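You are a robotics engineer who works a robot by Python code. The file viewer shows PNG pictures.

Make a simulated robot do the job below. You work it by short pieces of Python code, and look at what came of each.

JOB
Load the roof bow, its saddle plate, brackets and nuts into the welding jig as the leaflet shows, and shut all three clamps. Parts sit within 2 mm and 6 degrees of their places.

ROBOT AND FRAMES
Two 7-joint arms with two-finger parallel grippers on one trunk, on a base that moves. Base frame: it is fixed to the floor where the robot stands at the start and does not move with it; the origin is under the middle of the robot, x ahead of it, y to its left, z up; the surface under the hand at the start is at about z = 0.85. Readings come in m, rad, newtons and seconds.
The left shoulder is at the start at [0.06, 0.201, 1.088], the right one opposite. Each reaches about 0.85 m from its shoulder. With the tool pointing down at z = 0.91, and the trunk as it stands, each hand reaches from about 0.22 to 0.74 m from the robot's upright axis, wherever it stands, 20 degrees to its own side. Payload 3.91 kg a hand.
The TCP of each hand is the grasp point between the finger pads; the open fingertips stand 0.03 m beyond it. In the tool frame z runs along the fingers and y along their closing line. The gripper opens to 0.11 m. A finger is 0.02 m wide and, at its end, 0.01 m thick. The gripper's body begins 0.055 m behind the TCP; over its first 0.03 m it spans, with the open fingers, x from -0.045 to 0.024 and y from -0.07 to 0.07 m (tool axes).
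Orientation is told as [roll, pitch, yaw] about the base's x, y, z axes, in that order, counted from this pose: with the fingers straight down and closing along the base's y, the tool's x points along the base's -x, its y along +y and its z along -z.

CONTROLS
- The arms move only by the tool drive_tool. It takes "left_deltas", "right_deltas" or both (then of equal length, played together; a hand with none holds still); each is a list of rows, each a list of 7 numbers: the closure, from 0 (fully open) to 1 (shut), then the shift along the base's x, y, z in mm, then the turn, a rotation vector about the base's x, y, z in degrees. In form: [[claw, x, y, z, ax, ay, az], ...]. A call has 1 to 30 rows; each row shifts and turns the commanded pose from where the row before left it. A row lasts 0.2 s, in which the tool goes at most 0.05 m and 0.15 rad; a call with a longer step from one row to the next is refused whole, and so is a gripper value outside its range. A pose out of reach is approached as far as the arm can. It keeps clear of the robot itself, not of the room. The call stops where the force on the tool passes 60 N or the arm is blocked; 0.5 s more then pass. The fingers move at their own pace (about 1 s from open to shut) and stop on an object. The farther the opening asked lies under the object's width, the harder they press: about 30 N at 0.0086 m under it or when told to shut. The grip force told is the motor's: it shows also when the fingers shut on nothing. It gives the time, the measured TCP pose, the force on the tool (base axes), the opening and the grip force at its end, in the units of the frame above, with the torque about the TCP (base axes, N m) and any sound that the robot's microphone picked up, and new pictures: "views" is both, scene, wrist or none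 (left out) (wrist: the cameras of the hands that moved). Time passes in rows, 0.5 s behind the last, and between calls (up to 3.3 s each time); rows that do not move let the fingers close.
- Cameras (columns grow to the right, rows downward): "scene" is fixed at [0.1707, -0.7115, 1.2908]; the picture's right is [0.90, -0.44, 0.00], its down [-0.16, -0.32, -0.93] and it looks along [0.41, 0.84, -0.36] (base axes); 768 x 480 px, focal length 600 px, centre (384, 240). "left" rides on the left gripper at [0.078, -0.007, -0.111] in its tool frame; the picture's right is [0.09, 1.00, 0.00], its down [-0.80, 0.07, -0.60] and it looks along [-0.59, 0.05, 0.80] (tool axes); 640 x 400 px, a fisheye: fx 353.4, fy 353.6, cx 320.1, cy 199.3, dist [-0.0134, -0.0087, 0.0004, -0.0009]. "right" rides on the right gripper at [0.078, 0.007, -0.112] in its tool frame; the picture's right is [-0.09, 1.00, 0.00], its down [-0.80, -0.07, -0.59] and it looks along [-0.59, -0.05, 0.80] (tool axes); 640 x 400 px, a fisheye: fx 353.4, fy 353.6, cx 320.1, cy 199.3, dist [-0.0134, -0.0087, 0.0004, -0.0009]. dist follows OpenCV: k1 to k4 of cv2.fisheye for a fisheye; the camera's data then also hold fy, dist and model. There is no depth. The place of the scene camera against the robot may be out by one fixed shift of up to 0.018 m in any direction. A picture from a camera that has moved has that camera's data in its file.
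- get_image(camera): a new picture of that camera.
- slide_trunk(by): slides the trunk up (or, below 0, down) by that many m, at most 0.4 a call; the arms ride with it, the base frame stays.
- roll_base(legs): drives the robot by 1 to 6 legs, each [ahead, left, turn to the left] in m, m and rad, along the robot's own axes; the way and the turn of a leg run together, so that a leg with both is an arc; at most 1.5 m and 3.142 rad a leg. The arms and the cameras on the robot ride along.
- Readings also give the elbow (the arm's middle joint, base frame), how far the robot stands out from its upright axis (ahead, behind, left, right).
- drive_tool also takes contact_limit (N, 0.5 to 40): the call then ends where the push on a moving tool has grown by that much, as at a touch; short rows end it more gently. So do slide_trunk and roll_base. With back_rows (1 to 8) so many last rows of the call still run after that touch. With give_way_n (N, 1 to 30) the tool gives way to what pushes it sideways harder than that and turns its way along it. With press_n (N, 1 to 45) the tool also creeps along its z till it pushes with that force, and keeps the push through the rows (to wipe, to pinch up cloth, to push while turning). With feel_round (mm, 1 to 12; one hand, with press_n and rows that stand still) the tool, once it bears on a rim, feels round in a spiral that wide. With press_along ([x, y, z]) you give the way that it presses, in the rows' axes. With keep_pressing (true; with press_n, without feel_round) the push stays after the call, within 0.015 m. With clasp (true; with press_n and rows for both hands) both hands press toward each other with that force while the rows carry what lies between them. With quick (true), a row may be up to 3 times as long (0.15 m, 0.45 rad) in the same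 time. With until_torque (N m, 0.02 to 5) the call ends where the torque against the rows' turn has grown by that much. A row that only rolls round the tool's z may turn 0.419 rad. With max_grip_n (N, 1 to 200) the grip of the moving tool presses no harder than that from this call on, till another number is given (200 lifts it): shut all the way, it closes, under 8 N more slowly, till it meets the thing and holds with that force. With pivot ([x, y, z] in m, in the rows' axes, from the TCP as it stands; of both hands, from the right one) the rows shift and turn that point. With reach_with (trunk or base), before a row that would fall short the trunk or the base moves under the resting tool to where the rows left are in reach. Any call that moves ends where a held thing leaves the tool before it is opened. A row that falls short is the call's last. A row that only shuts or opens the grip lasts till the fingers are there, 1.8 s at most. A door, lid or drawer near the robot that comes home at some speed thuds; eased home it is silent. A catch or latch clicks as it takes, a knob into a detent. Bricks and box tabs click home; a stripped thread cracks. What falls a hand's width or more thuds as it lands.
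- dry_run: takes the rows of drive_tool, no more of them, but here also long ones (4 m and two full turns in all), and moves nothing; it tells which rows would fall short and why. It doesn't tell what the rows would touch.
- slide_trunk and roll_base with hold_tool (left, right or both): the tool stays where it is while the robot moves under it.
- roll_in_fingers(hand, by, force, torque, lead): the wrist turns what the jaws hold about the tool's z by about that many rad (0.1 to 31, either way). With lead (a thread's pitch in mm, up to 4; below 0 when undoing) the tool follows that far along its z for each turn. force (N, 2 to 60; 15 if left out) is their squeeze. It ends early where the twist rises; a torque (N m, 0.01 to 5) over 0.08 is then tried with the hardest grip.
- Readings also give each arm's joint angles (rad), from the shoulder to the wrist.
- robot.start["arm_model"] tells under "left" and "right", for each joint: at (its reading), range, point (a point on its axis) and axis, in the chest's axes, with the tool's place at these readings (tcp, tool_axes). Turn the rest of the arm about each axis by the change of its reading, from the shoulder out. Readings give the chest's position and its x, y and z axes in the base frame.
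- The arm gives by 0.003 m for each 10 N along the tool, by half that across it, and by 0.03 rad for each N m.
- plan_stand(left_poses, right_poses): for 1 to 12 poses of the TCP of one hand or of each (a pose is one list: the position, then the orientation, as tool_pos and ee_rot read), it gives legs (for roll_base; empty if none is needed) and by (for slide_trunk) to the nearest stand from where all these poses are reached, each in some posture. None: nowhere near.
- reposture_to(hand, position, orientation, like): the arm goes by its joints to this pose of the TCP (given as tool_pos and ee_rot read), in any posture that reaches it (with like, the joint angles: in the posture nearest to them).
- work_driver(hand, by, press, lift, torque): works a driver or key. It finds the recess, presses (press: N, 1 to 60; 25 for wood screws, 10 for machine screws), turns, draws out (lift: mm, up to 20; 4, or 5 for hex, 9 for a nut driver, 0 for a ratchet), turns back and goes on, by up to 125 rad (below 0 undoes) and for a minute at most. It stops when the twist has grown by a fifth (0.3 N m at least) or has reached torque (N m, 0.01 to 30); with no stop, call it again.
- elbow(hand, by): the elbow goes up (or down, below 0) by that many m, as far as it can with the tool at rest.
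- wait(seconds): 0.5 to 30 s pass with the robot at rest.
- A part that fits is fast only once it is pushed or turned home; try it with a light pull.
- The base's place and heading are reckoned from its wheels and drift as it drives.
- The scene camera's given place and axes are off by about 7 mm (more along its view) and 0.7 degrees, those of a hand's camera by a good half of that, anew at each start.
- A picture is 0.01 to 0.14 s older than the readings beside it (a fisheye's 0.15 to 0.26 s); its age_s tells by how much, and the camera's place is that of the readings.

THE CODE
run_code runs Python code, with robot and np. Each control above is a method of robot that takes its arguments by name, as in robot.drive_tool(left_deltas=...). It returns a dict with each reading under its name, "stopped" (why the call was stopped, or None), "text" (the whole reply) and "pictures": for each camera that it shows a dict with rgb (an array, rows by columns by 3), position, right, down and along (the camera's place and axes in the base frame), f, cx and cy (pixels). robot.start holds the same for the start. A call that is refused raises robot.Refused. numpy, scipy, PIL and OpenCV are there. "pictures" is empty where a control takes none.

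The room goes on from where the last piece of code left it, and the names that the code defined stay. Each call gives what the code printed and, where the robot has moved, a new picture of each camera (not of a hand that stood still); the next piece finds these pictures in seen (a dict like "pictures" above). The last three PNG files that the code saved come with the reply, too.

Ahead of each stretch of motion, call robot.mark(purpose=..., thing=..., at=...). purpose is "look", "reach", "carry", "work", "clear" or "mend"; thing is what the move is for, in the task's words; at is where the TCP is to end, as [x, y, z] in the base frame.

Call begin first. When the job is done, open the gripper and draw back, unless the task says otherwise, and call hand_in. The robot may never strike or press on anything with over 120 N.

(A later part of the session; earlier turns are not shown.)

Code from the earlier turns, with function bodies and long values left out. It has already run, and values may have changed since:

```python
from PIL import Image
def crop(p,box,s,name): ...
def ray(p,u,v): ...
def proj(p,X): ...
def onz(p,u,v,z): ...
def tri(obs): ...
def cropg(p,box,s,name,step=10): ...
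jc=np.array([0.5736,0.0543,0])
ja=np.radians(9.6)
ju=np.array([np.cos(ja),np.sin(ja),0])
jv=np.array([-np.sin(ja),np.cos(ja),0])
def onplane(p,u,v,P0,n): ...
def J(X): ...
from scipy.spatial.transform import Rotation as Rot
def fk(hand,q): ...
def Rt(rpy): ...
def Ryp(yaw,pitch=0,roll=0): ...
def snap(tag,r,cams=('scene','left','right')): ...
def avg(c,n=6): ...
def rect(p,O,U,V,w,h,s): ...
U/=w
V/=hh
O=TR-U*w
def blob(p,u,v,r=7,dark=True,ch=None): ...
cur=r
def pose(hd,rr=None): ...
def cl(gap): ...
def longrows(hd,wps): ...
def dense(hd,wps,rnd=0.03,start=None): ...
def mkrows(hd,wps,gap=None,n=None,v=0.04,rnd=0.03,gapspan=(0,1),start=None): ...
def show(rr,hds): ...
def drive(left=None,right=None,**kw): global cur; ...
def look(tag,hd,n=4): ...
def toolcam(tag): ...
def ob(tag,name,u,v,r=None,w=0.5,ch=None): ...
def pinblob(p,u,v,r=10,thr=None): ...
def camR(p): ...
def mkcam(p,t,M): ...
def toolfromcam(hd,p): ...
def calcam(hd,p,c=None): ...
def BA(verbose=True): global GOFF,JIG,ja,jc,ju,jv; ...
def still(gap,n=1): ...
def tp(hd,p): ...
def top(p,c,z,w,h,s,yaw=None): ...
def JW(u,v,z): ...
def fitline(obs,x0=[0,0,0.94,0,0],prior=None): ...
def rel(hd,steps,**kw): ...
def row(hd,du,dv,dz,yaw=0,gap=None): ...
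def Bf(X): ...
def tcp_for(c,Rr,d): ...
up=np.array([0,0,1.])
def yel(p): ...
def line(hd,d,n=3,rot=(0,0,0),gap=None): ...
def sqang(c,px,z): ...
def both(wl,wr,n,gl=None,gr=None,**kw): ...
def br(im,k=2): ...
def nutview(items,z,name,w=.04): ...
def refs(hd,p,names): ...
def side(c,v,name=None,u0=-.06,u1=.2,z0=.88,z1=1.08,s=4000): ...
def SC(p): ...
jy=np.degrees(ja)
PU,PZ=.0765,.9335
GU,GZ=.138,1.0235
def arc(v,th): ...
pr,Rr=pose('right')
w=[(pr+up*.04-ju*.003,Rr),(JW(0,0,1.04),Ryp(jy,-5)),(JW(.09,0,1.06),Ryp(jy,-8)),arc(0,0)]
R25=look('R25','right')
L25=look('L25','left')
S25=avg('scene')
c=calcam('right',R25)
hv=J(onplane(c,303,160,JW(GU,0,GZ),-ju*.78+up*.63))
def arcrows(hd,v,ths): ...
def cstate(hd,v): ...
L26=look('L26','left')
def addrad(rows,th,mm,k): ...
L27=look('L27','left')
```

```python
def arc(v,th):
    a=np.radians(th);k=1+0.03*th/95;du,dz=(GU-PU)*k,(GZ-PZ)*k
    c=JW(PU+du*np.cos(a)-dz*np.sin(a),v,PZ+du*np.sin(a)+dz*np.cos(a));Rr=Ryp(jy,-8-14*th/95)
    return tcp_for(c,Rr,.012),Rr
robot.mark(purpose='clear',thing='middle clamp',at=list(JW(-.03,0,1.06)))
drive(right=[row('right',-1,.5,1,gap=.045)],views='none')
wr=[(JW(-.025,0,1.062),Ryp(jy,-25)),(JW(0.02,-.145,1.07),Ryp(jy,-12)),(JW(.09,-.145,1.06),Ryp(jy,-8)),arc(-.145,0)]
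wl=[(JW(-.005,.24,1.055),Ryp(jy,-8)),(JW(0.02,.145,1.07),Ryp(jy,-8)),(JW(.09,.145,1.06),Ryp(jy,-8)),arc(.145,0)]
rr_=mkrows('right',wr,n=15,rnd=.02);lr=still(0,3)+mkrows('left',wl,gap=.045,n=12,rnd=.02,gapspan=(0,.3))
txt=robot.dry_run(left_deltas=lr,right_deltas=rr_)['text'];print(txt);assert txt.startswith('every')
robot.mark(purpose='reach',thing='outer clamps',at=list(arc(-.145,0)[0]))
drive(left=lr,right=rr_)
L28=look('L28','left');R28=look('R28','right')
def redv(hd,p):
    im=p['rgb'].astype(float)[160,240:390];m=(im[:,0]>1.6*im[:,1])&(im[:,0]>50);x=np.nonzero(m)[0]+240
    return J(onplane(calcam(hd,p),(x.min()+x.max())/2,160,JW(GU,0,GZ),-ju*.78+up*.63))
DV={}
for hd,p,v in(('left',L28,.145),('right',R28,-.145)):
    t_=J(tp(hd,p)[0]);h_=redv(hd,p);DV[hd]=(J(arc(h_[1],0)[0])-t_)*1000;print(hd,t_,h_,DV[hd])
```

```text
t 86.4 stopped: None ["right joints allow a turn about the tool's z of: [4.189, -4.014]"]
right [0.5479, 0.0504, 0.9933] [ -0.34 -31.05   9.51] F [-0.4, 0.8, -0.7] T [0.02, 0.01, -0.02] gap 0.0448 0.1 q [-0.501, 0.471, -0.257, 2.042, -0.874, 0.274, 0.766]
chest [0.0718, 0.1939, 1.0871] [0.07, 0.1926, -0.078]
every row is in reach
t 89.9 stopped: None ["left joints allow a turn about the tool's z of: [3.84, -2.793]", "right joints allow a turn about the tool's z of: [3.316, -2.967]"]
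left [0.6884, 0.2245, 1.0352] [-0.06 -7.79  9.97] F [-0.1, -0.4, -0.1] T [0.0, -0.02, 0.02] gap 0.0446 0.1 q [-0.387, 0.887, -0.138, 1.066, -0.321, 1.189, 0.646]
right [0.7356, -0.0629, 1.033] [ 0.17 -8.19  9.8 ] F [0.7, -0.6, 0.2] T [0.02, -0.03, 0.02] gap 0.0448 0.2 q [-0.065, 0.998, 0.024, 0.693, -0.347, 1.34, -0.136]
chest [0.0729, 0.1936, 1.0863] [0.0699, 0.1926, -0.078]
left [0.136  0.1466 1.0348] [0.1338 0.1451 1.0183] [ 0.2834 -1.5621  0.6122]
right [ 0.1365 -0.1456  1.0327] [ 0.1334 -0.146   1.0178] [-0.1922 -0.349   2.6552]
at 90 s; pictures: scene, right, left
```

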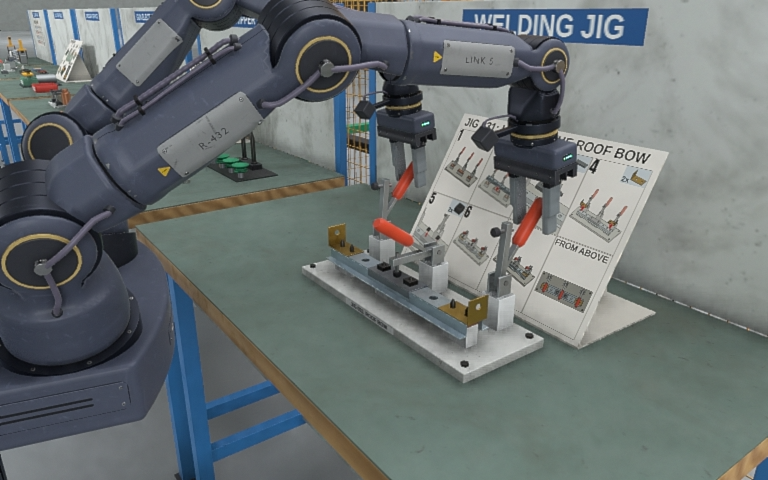

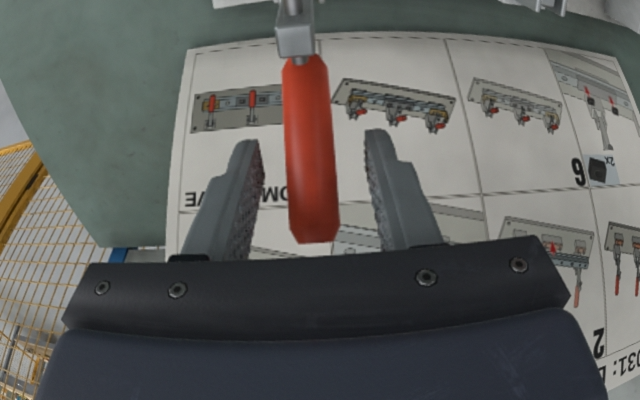

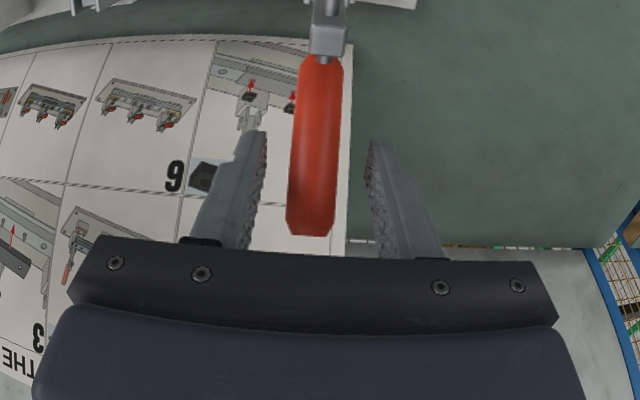

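```python
robot.mark(purpose='work',thing='outer clamps',at=list(arc(-.145,95)[0]))
A_=[0,4,11,19,27,35,43,51,59,66,72,77,81];B_=[81,85,88.5,91.5,94,96,98,99.5]
txt=robot.dry_run(left_deltas=arcrows('left',.145,A_+B_[1:]),right_deltas=arcrows('right',-.145,A_+B_[1:]))['text'];print(txt);assert txt.startswith('every')
drive(left=[row('left',0,-1.2,.5,gap=.035)]+still(0),right=[row('right',0,-.3,2,gap=.035)]+still(0),max_grip_n=18,views='none')
rr=drive(left=arcrows('left',.145,A_),right=arcrows('right',-.145,A_),views='none')
cstate('left',.145);cstate('right',-.145)
assert rr['stopped'] is None and max(np.linalg.norm(rr['left_force']),np.linalg.norm(rr['right_force']))<18
drive(left=arcrows('left',.145,B_),right=arcrows('right',-.145,B_),max_grip_n=30,contact_limit=22)
cstate('left',.145);cstate('right',-.145)
S29=avg('scene');side(SC(S29),.145,'a.png');side(SC(S29),-.145,'b.png')
```

```text
every row is in reach
t 91.7 stopped: None ["left joints allow a turn about the tool's z of: [3.84, -2.793]", "right joints allow a turn about the tool's z of: [3.316, -2.967]"]
left [0.6893, 0.2233, 1.0362] [ 0.11 -7.73  9.68] F [1.6, -1.5, -0.1] T [0.06, 0.02, -0.05] gap 0.0193 18.1 q [-0.389, 0.892, -0.138, 1.054, -0.321, 1.203, 0.644]
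right [0.7371, -0.062, 1.0351] [ 0.29 -7.96  9.68] F [1.1, -2.0, 0.2] T [-0.04, -0.12, -0.06] gap 0.0201 18.5 q [-0.066, 1.0, 0.024, 0.684, -0.347, 1.351, -0.136]
chest [0.0733, 0.1933, 1.0863] [0.0699, 0.1926, -0.078]
t 94.4 stopped: None ["left joints allow a turn about the tool's z of: [4.538, -3.142]", "right joints allow a turn about the tool's z of: [4.189, -3.316]"]
left [0.5445, 0.1992, 1.0229] [ -0.29 -20.4    9.97] F [-3.1, 2.3, 4.4] T [-0.32, -0.27, -0.1] gap 0.0194 17.2 q [-0.759, 0.588, -0.286, 1.799, -0.576, 0.754, 1.138]
right [0.5899, -0.0872, 1.0252] [  0.   -20.11   9.4 ] F [-2.1, -5.8, 5.5] T [0.19, -0.09, 0.14] gap 0.0202 18.5 q [0.01, 0.447, -0.002, 1.677, -0.382, 0.698, -0.059]
chest [0.0694, 0.1933, 1.086] [0.0698, 0.1926, -0.078]
left grip [-0.0048  0.1442  1.0117] r 0.11276079531927954 th 80.4714659037603 Frad 4.9810733130595946 Ftan -1.3146889635597456 Fv 2.7785790575435714
right grip [-0.0072 -0.1457  1.0139] r 0.11605873706082741 th 80.47602548118549 Frad 5.992701224885861 Ftan -1.8683332080880108 Fv -5.375580252661758
t 96.5 stopped: None ["left joints allow a turn about the tool's z of: [4.712, -3.142]", "right joints allow a turn about the tool's z of: [4.189, -3.491]", 'heard: click, click']
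left [0.524, 0.196, 0.9963] [ -0.17 -22.75   9.63] F [-2.0, 3.8, 11.6] T [-0.22, -0.09, -0.08] gap 0.0193 29.9 q [-0.843, 0.623, -0.346, 1.906, -0.66, 0.635, 1.283]
right [0.5699, -0.091, 0.998] [  0.06 -22.8    9.4 ] F [-5.8, -3.3, 10.6] T [0.18, -0.07, -0.09] gap 0.0201 30.4 q [0.045, 0.424, -0.021, 1.819, -0.4, 0.524, -0.063]
chest [0.0699, 0.1931, 1.0875] [0.0699, 0.1926, -0.078]
left grip [-0.0251  0.1445  0.9852] r 0.11398990876375362 th 97.35567982534157 Frad 6.465483938405948 Ftan -9.724908534630604 Fv 4.077213685261489
right grip [-0.027  -0.1462  0.9869] r 0.11647765615080083 th 97.03750327300442 Frad 10.428791497723326 Ftan -6.544887436775778 Fv -2.3010337539784684
at 96 s; pictures: scene, right, left, a.png, b.png
```

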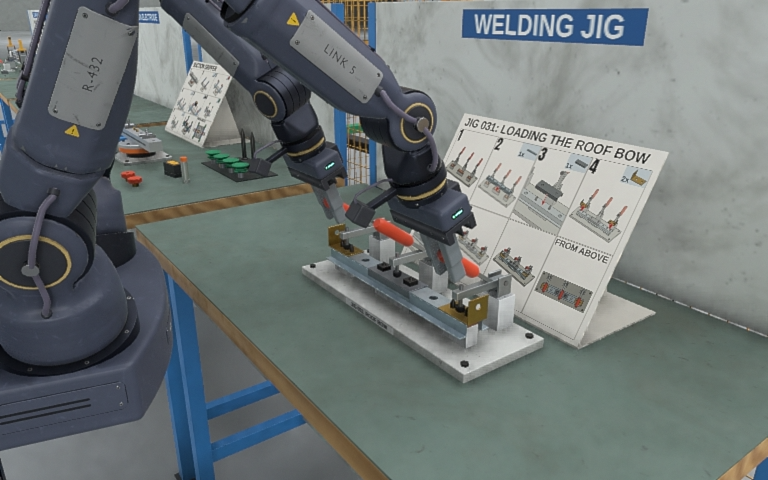

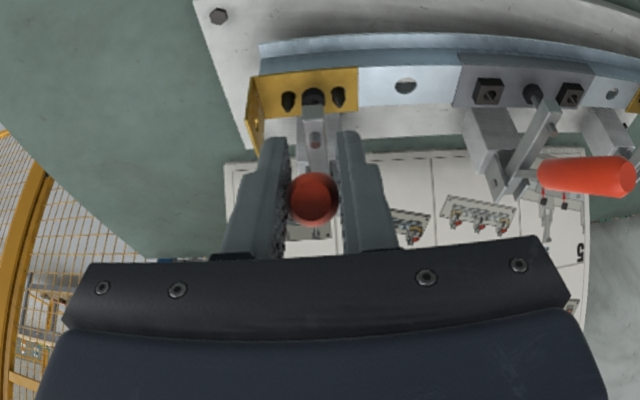

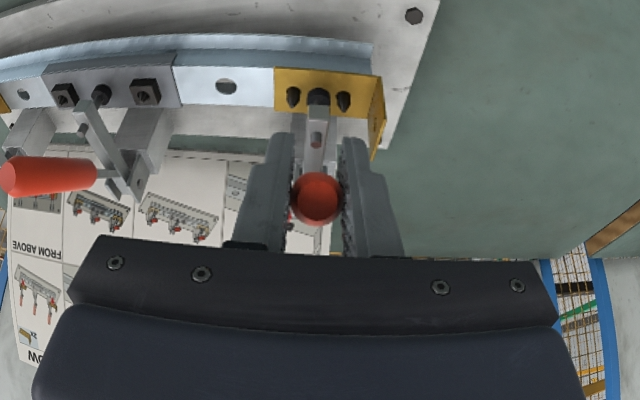

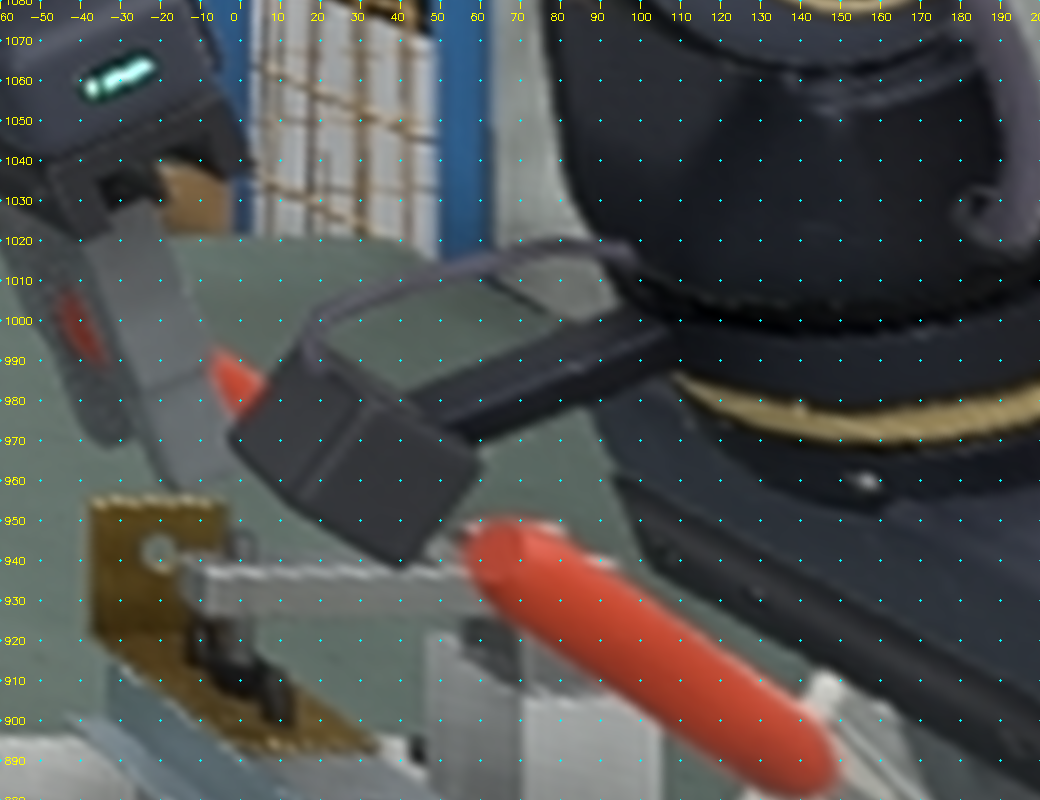

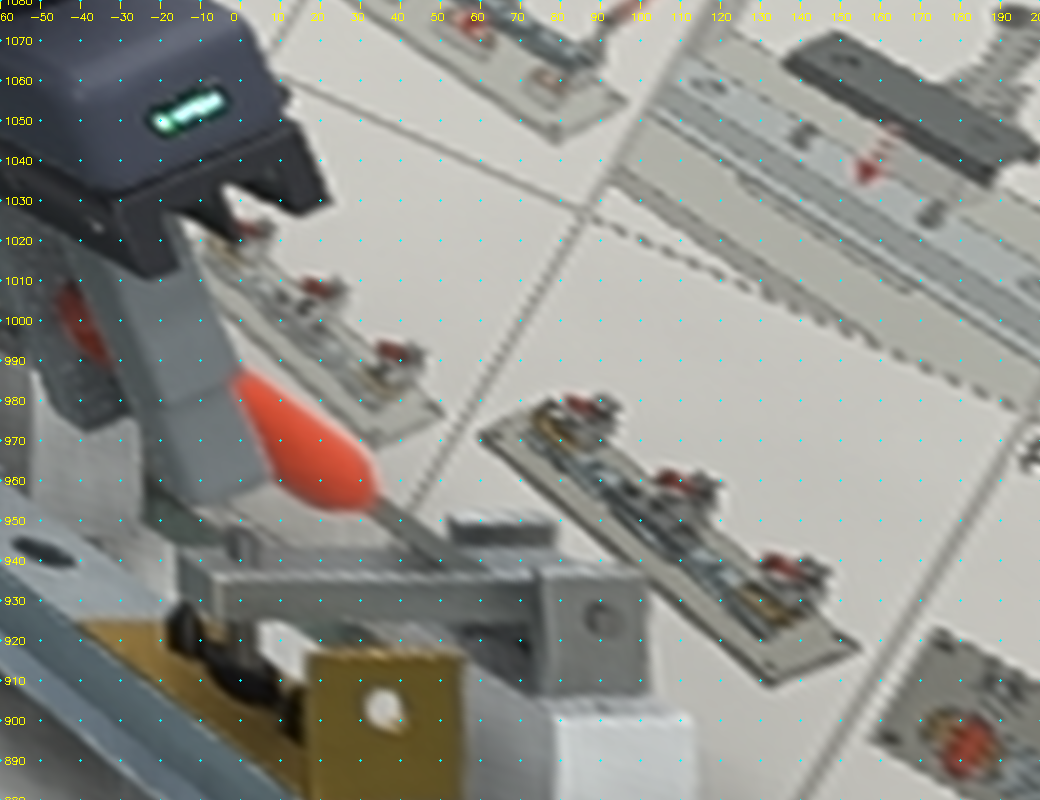

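```python
robot.mark(purpose='clear',thing='outer clamps',at=list(JW(-.08,-.19,1.13)))
drive(left=[row('left',-.5,.5,2,gap=.05)],right=[row('right',-1,-.3,2,gap=.05)],max_grip_n=200,views='none')
lr,rr_=both([(JW(-.05,.145,1.065),Ryp(jy,-18)),(JW(-.08,.19,1.13),Ryp(jy,-3))],[(JW(-.05,-.145,1.065),Ryp(jy,-18)),(JW(-.08,-.19,1.13),Ryp(jy,-3))],7,.11,.11)
drive(left=lr,right=rr_)
L30=look('L30','left');R30=look('R30','right');S30=avg('scene')
cropg(S30,(290,180,560,390),5,'a.png')
Image.fromarray(br(np.vstack([top(calcam('left',L30),jc,.9075,.40,.1,3600),top(calcam('right',R30),jc,.9075,.40,.1,3600)]),1.3)).save('b.png')
Image.fromarray(np.vstack([side(SC(S30),v,None,-.06,.12,.89,1.02,2800) for v in(.145,0,-.145)])).save('c.png')
```

```text
t 97.9 stopped: None ["left joints allow a turn about the tool's z of: [4.712, -3.142]", "right joints allow a turn about the tool's z of: [4.189, -3.491]"]
left [0.5241, 0.1961, 0.9932] [ -0.23 -22.69   9.8 ] F [0.2, 0.3, 0.4] T [-0.01, 0.0, 0.04] gap 0.05 0.0 q [-0.848, 0.625, -0.351, 1.913, -0.663, 0.627, 1.293]
right [0.5704, -0.0894, 0.9957] [  0.23 -23.03   9.8 ] F [0.2, -0.3, 0.5] T [0.04, -0.01, -0.01] gap 0.0499 0.1 q [0.049, 0.424, -0.016, 1.822, -0.4, 0.52, -0.072]
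chest [0.0707, 0.1915, 1.0865] [0.0699, 0.1926, -0.078]
t 99.8 stopped: None ["left joints allow a turn about the tool's z of: [4.014, -2.269]", "right joints allow a turn about the tool's z of: [3.316, -2.967]"]
left [0.4679, 0.2327, 1.1315] [ 0.06 -3.15  9.28] F [-0.6, 1.1, 0.7] T [0.01, 0.0, 0.01] gap 0.1098 0.1 q [-0.74, 0.312, -0.197, 1.707, -0.29, 1.286, 0.88]
right [0.5288, -0.1438, 1.1276] [-0.23 -2.81  9.51] F [0.7, 0.4, 0.0] T [-0.02, -0.04, -0.02] gap 0.1099 0.0 q [0.017, 0.314, -0.009, 1.435, -0.347, 1.342, -0.209]
chest [0.0704, 0.1918, 1.0865] [0.0699, 0.1926, -0.078]
at 100 s; pictures: scene, right, left, a.png, b.png, c.png
```

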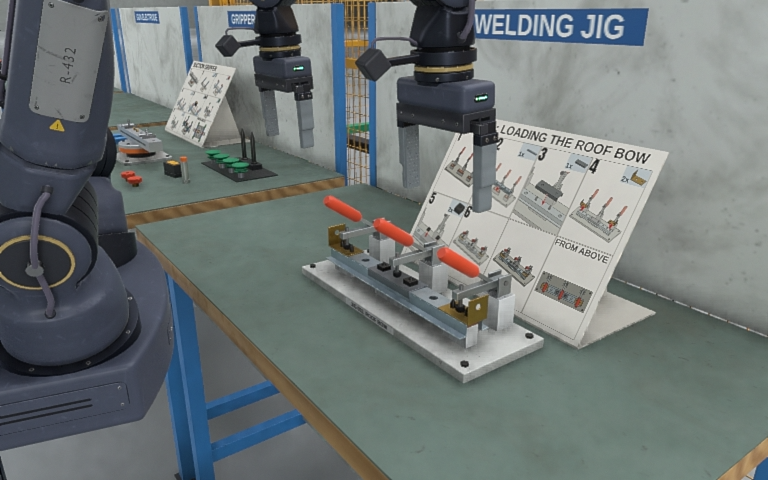

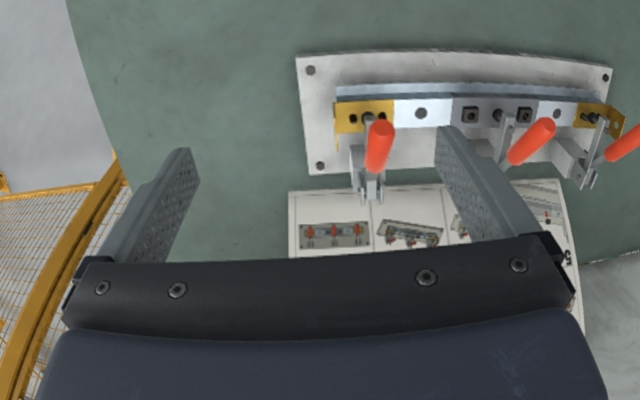

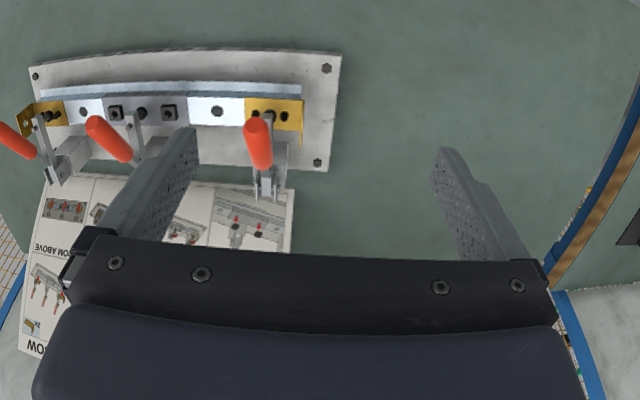

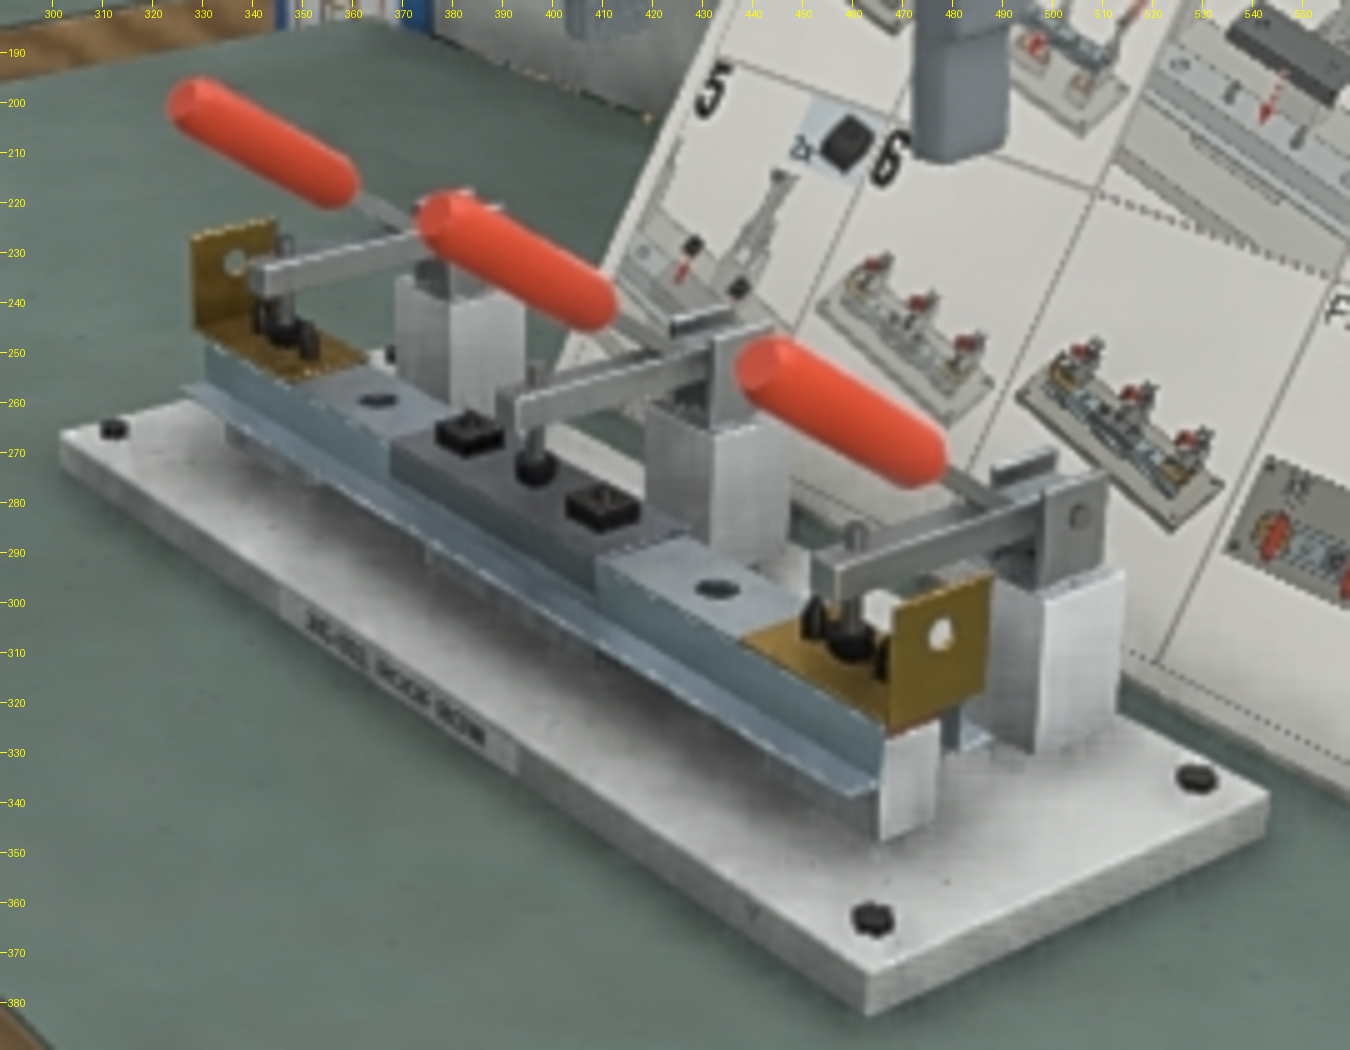

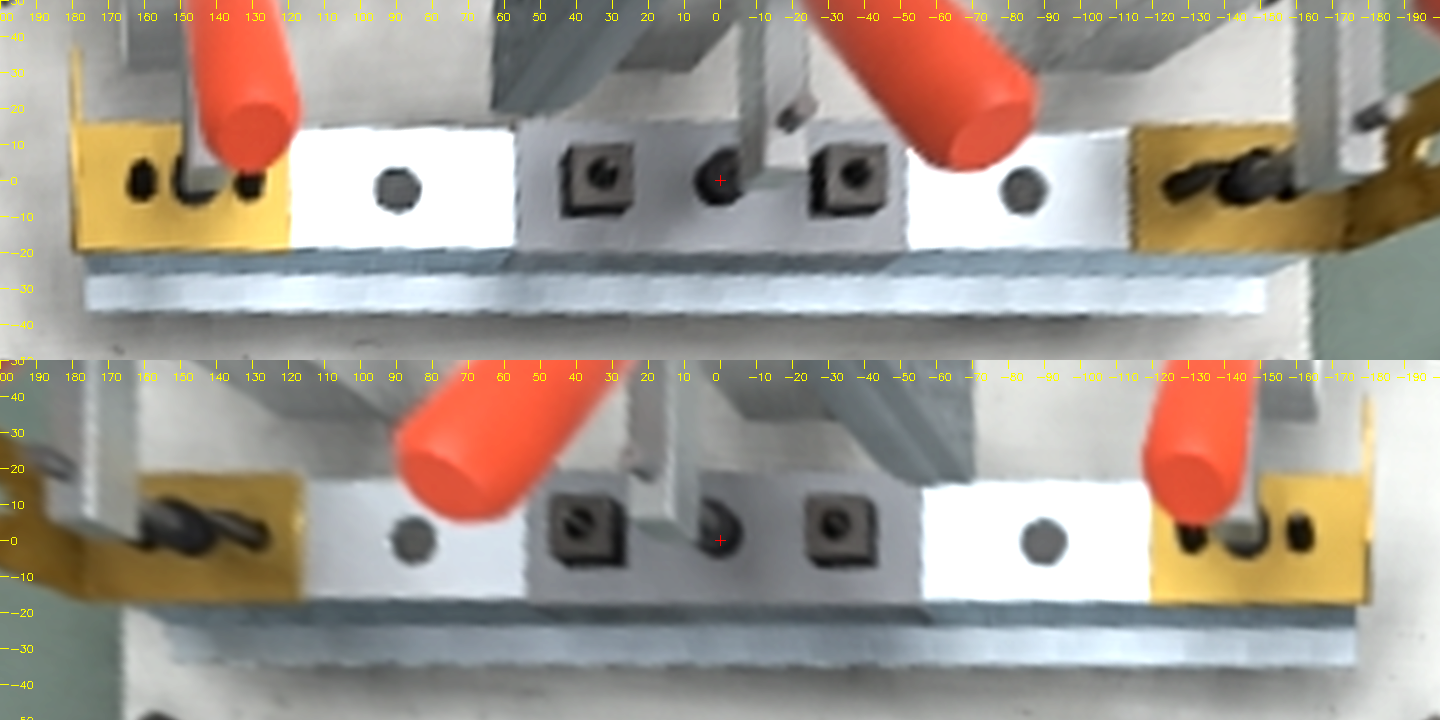

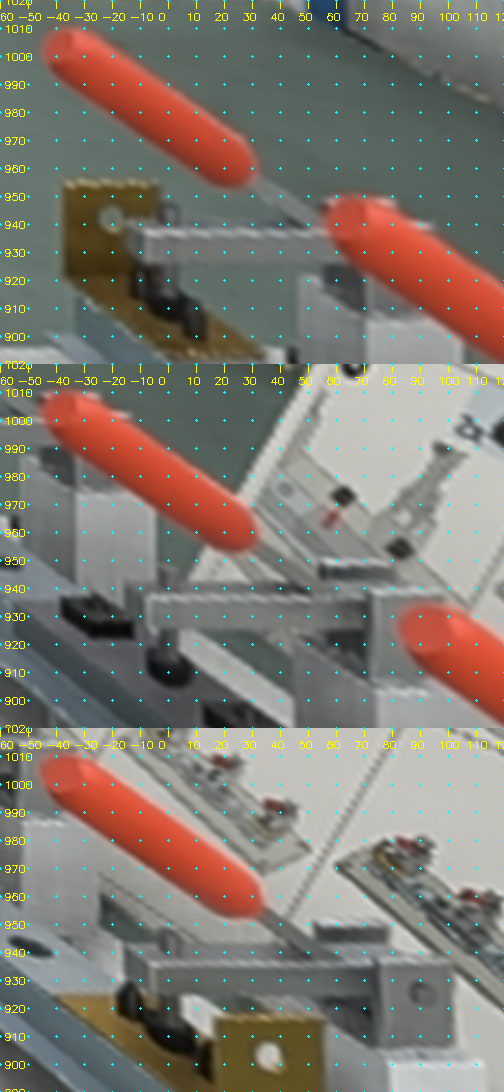

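Request:
hand_in()

```text
Handed in.
```

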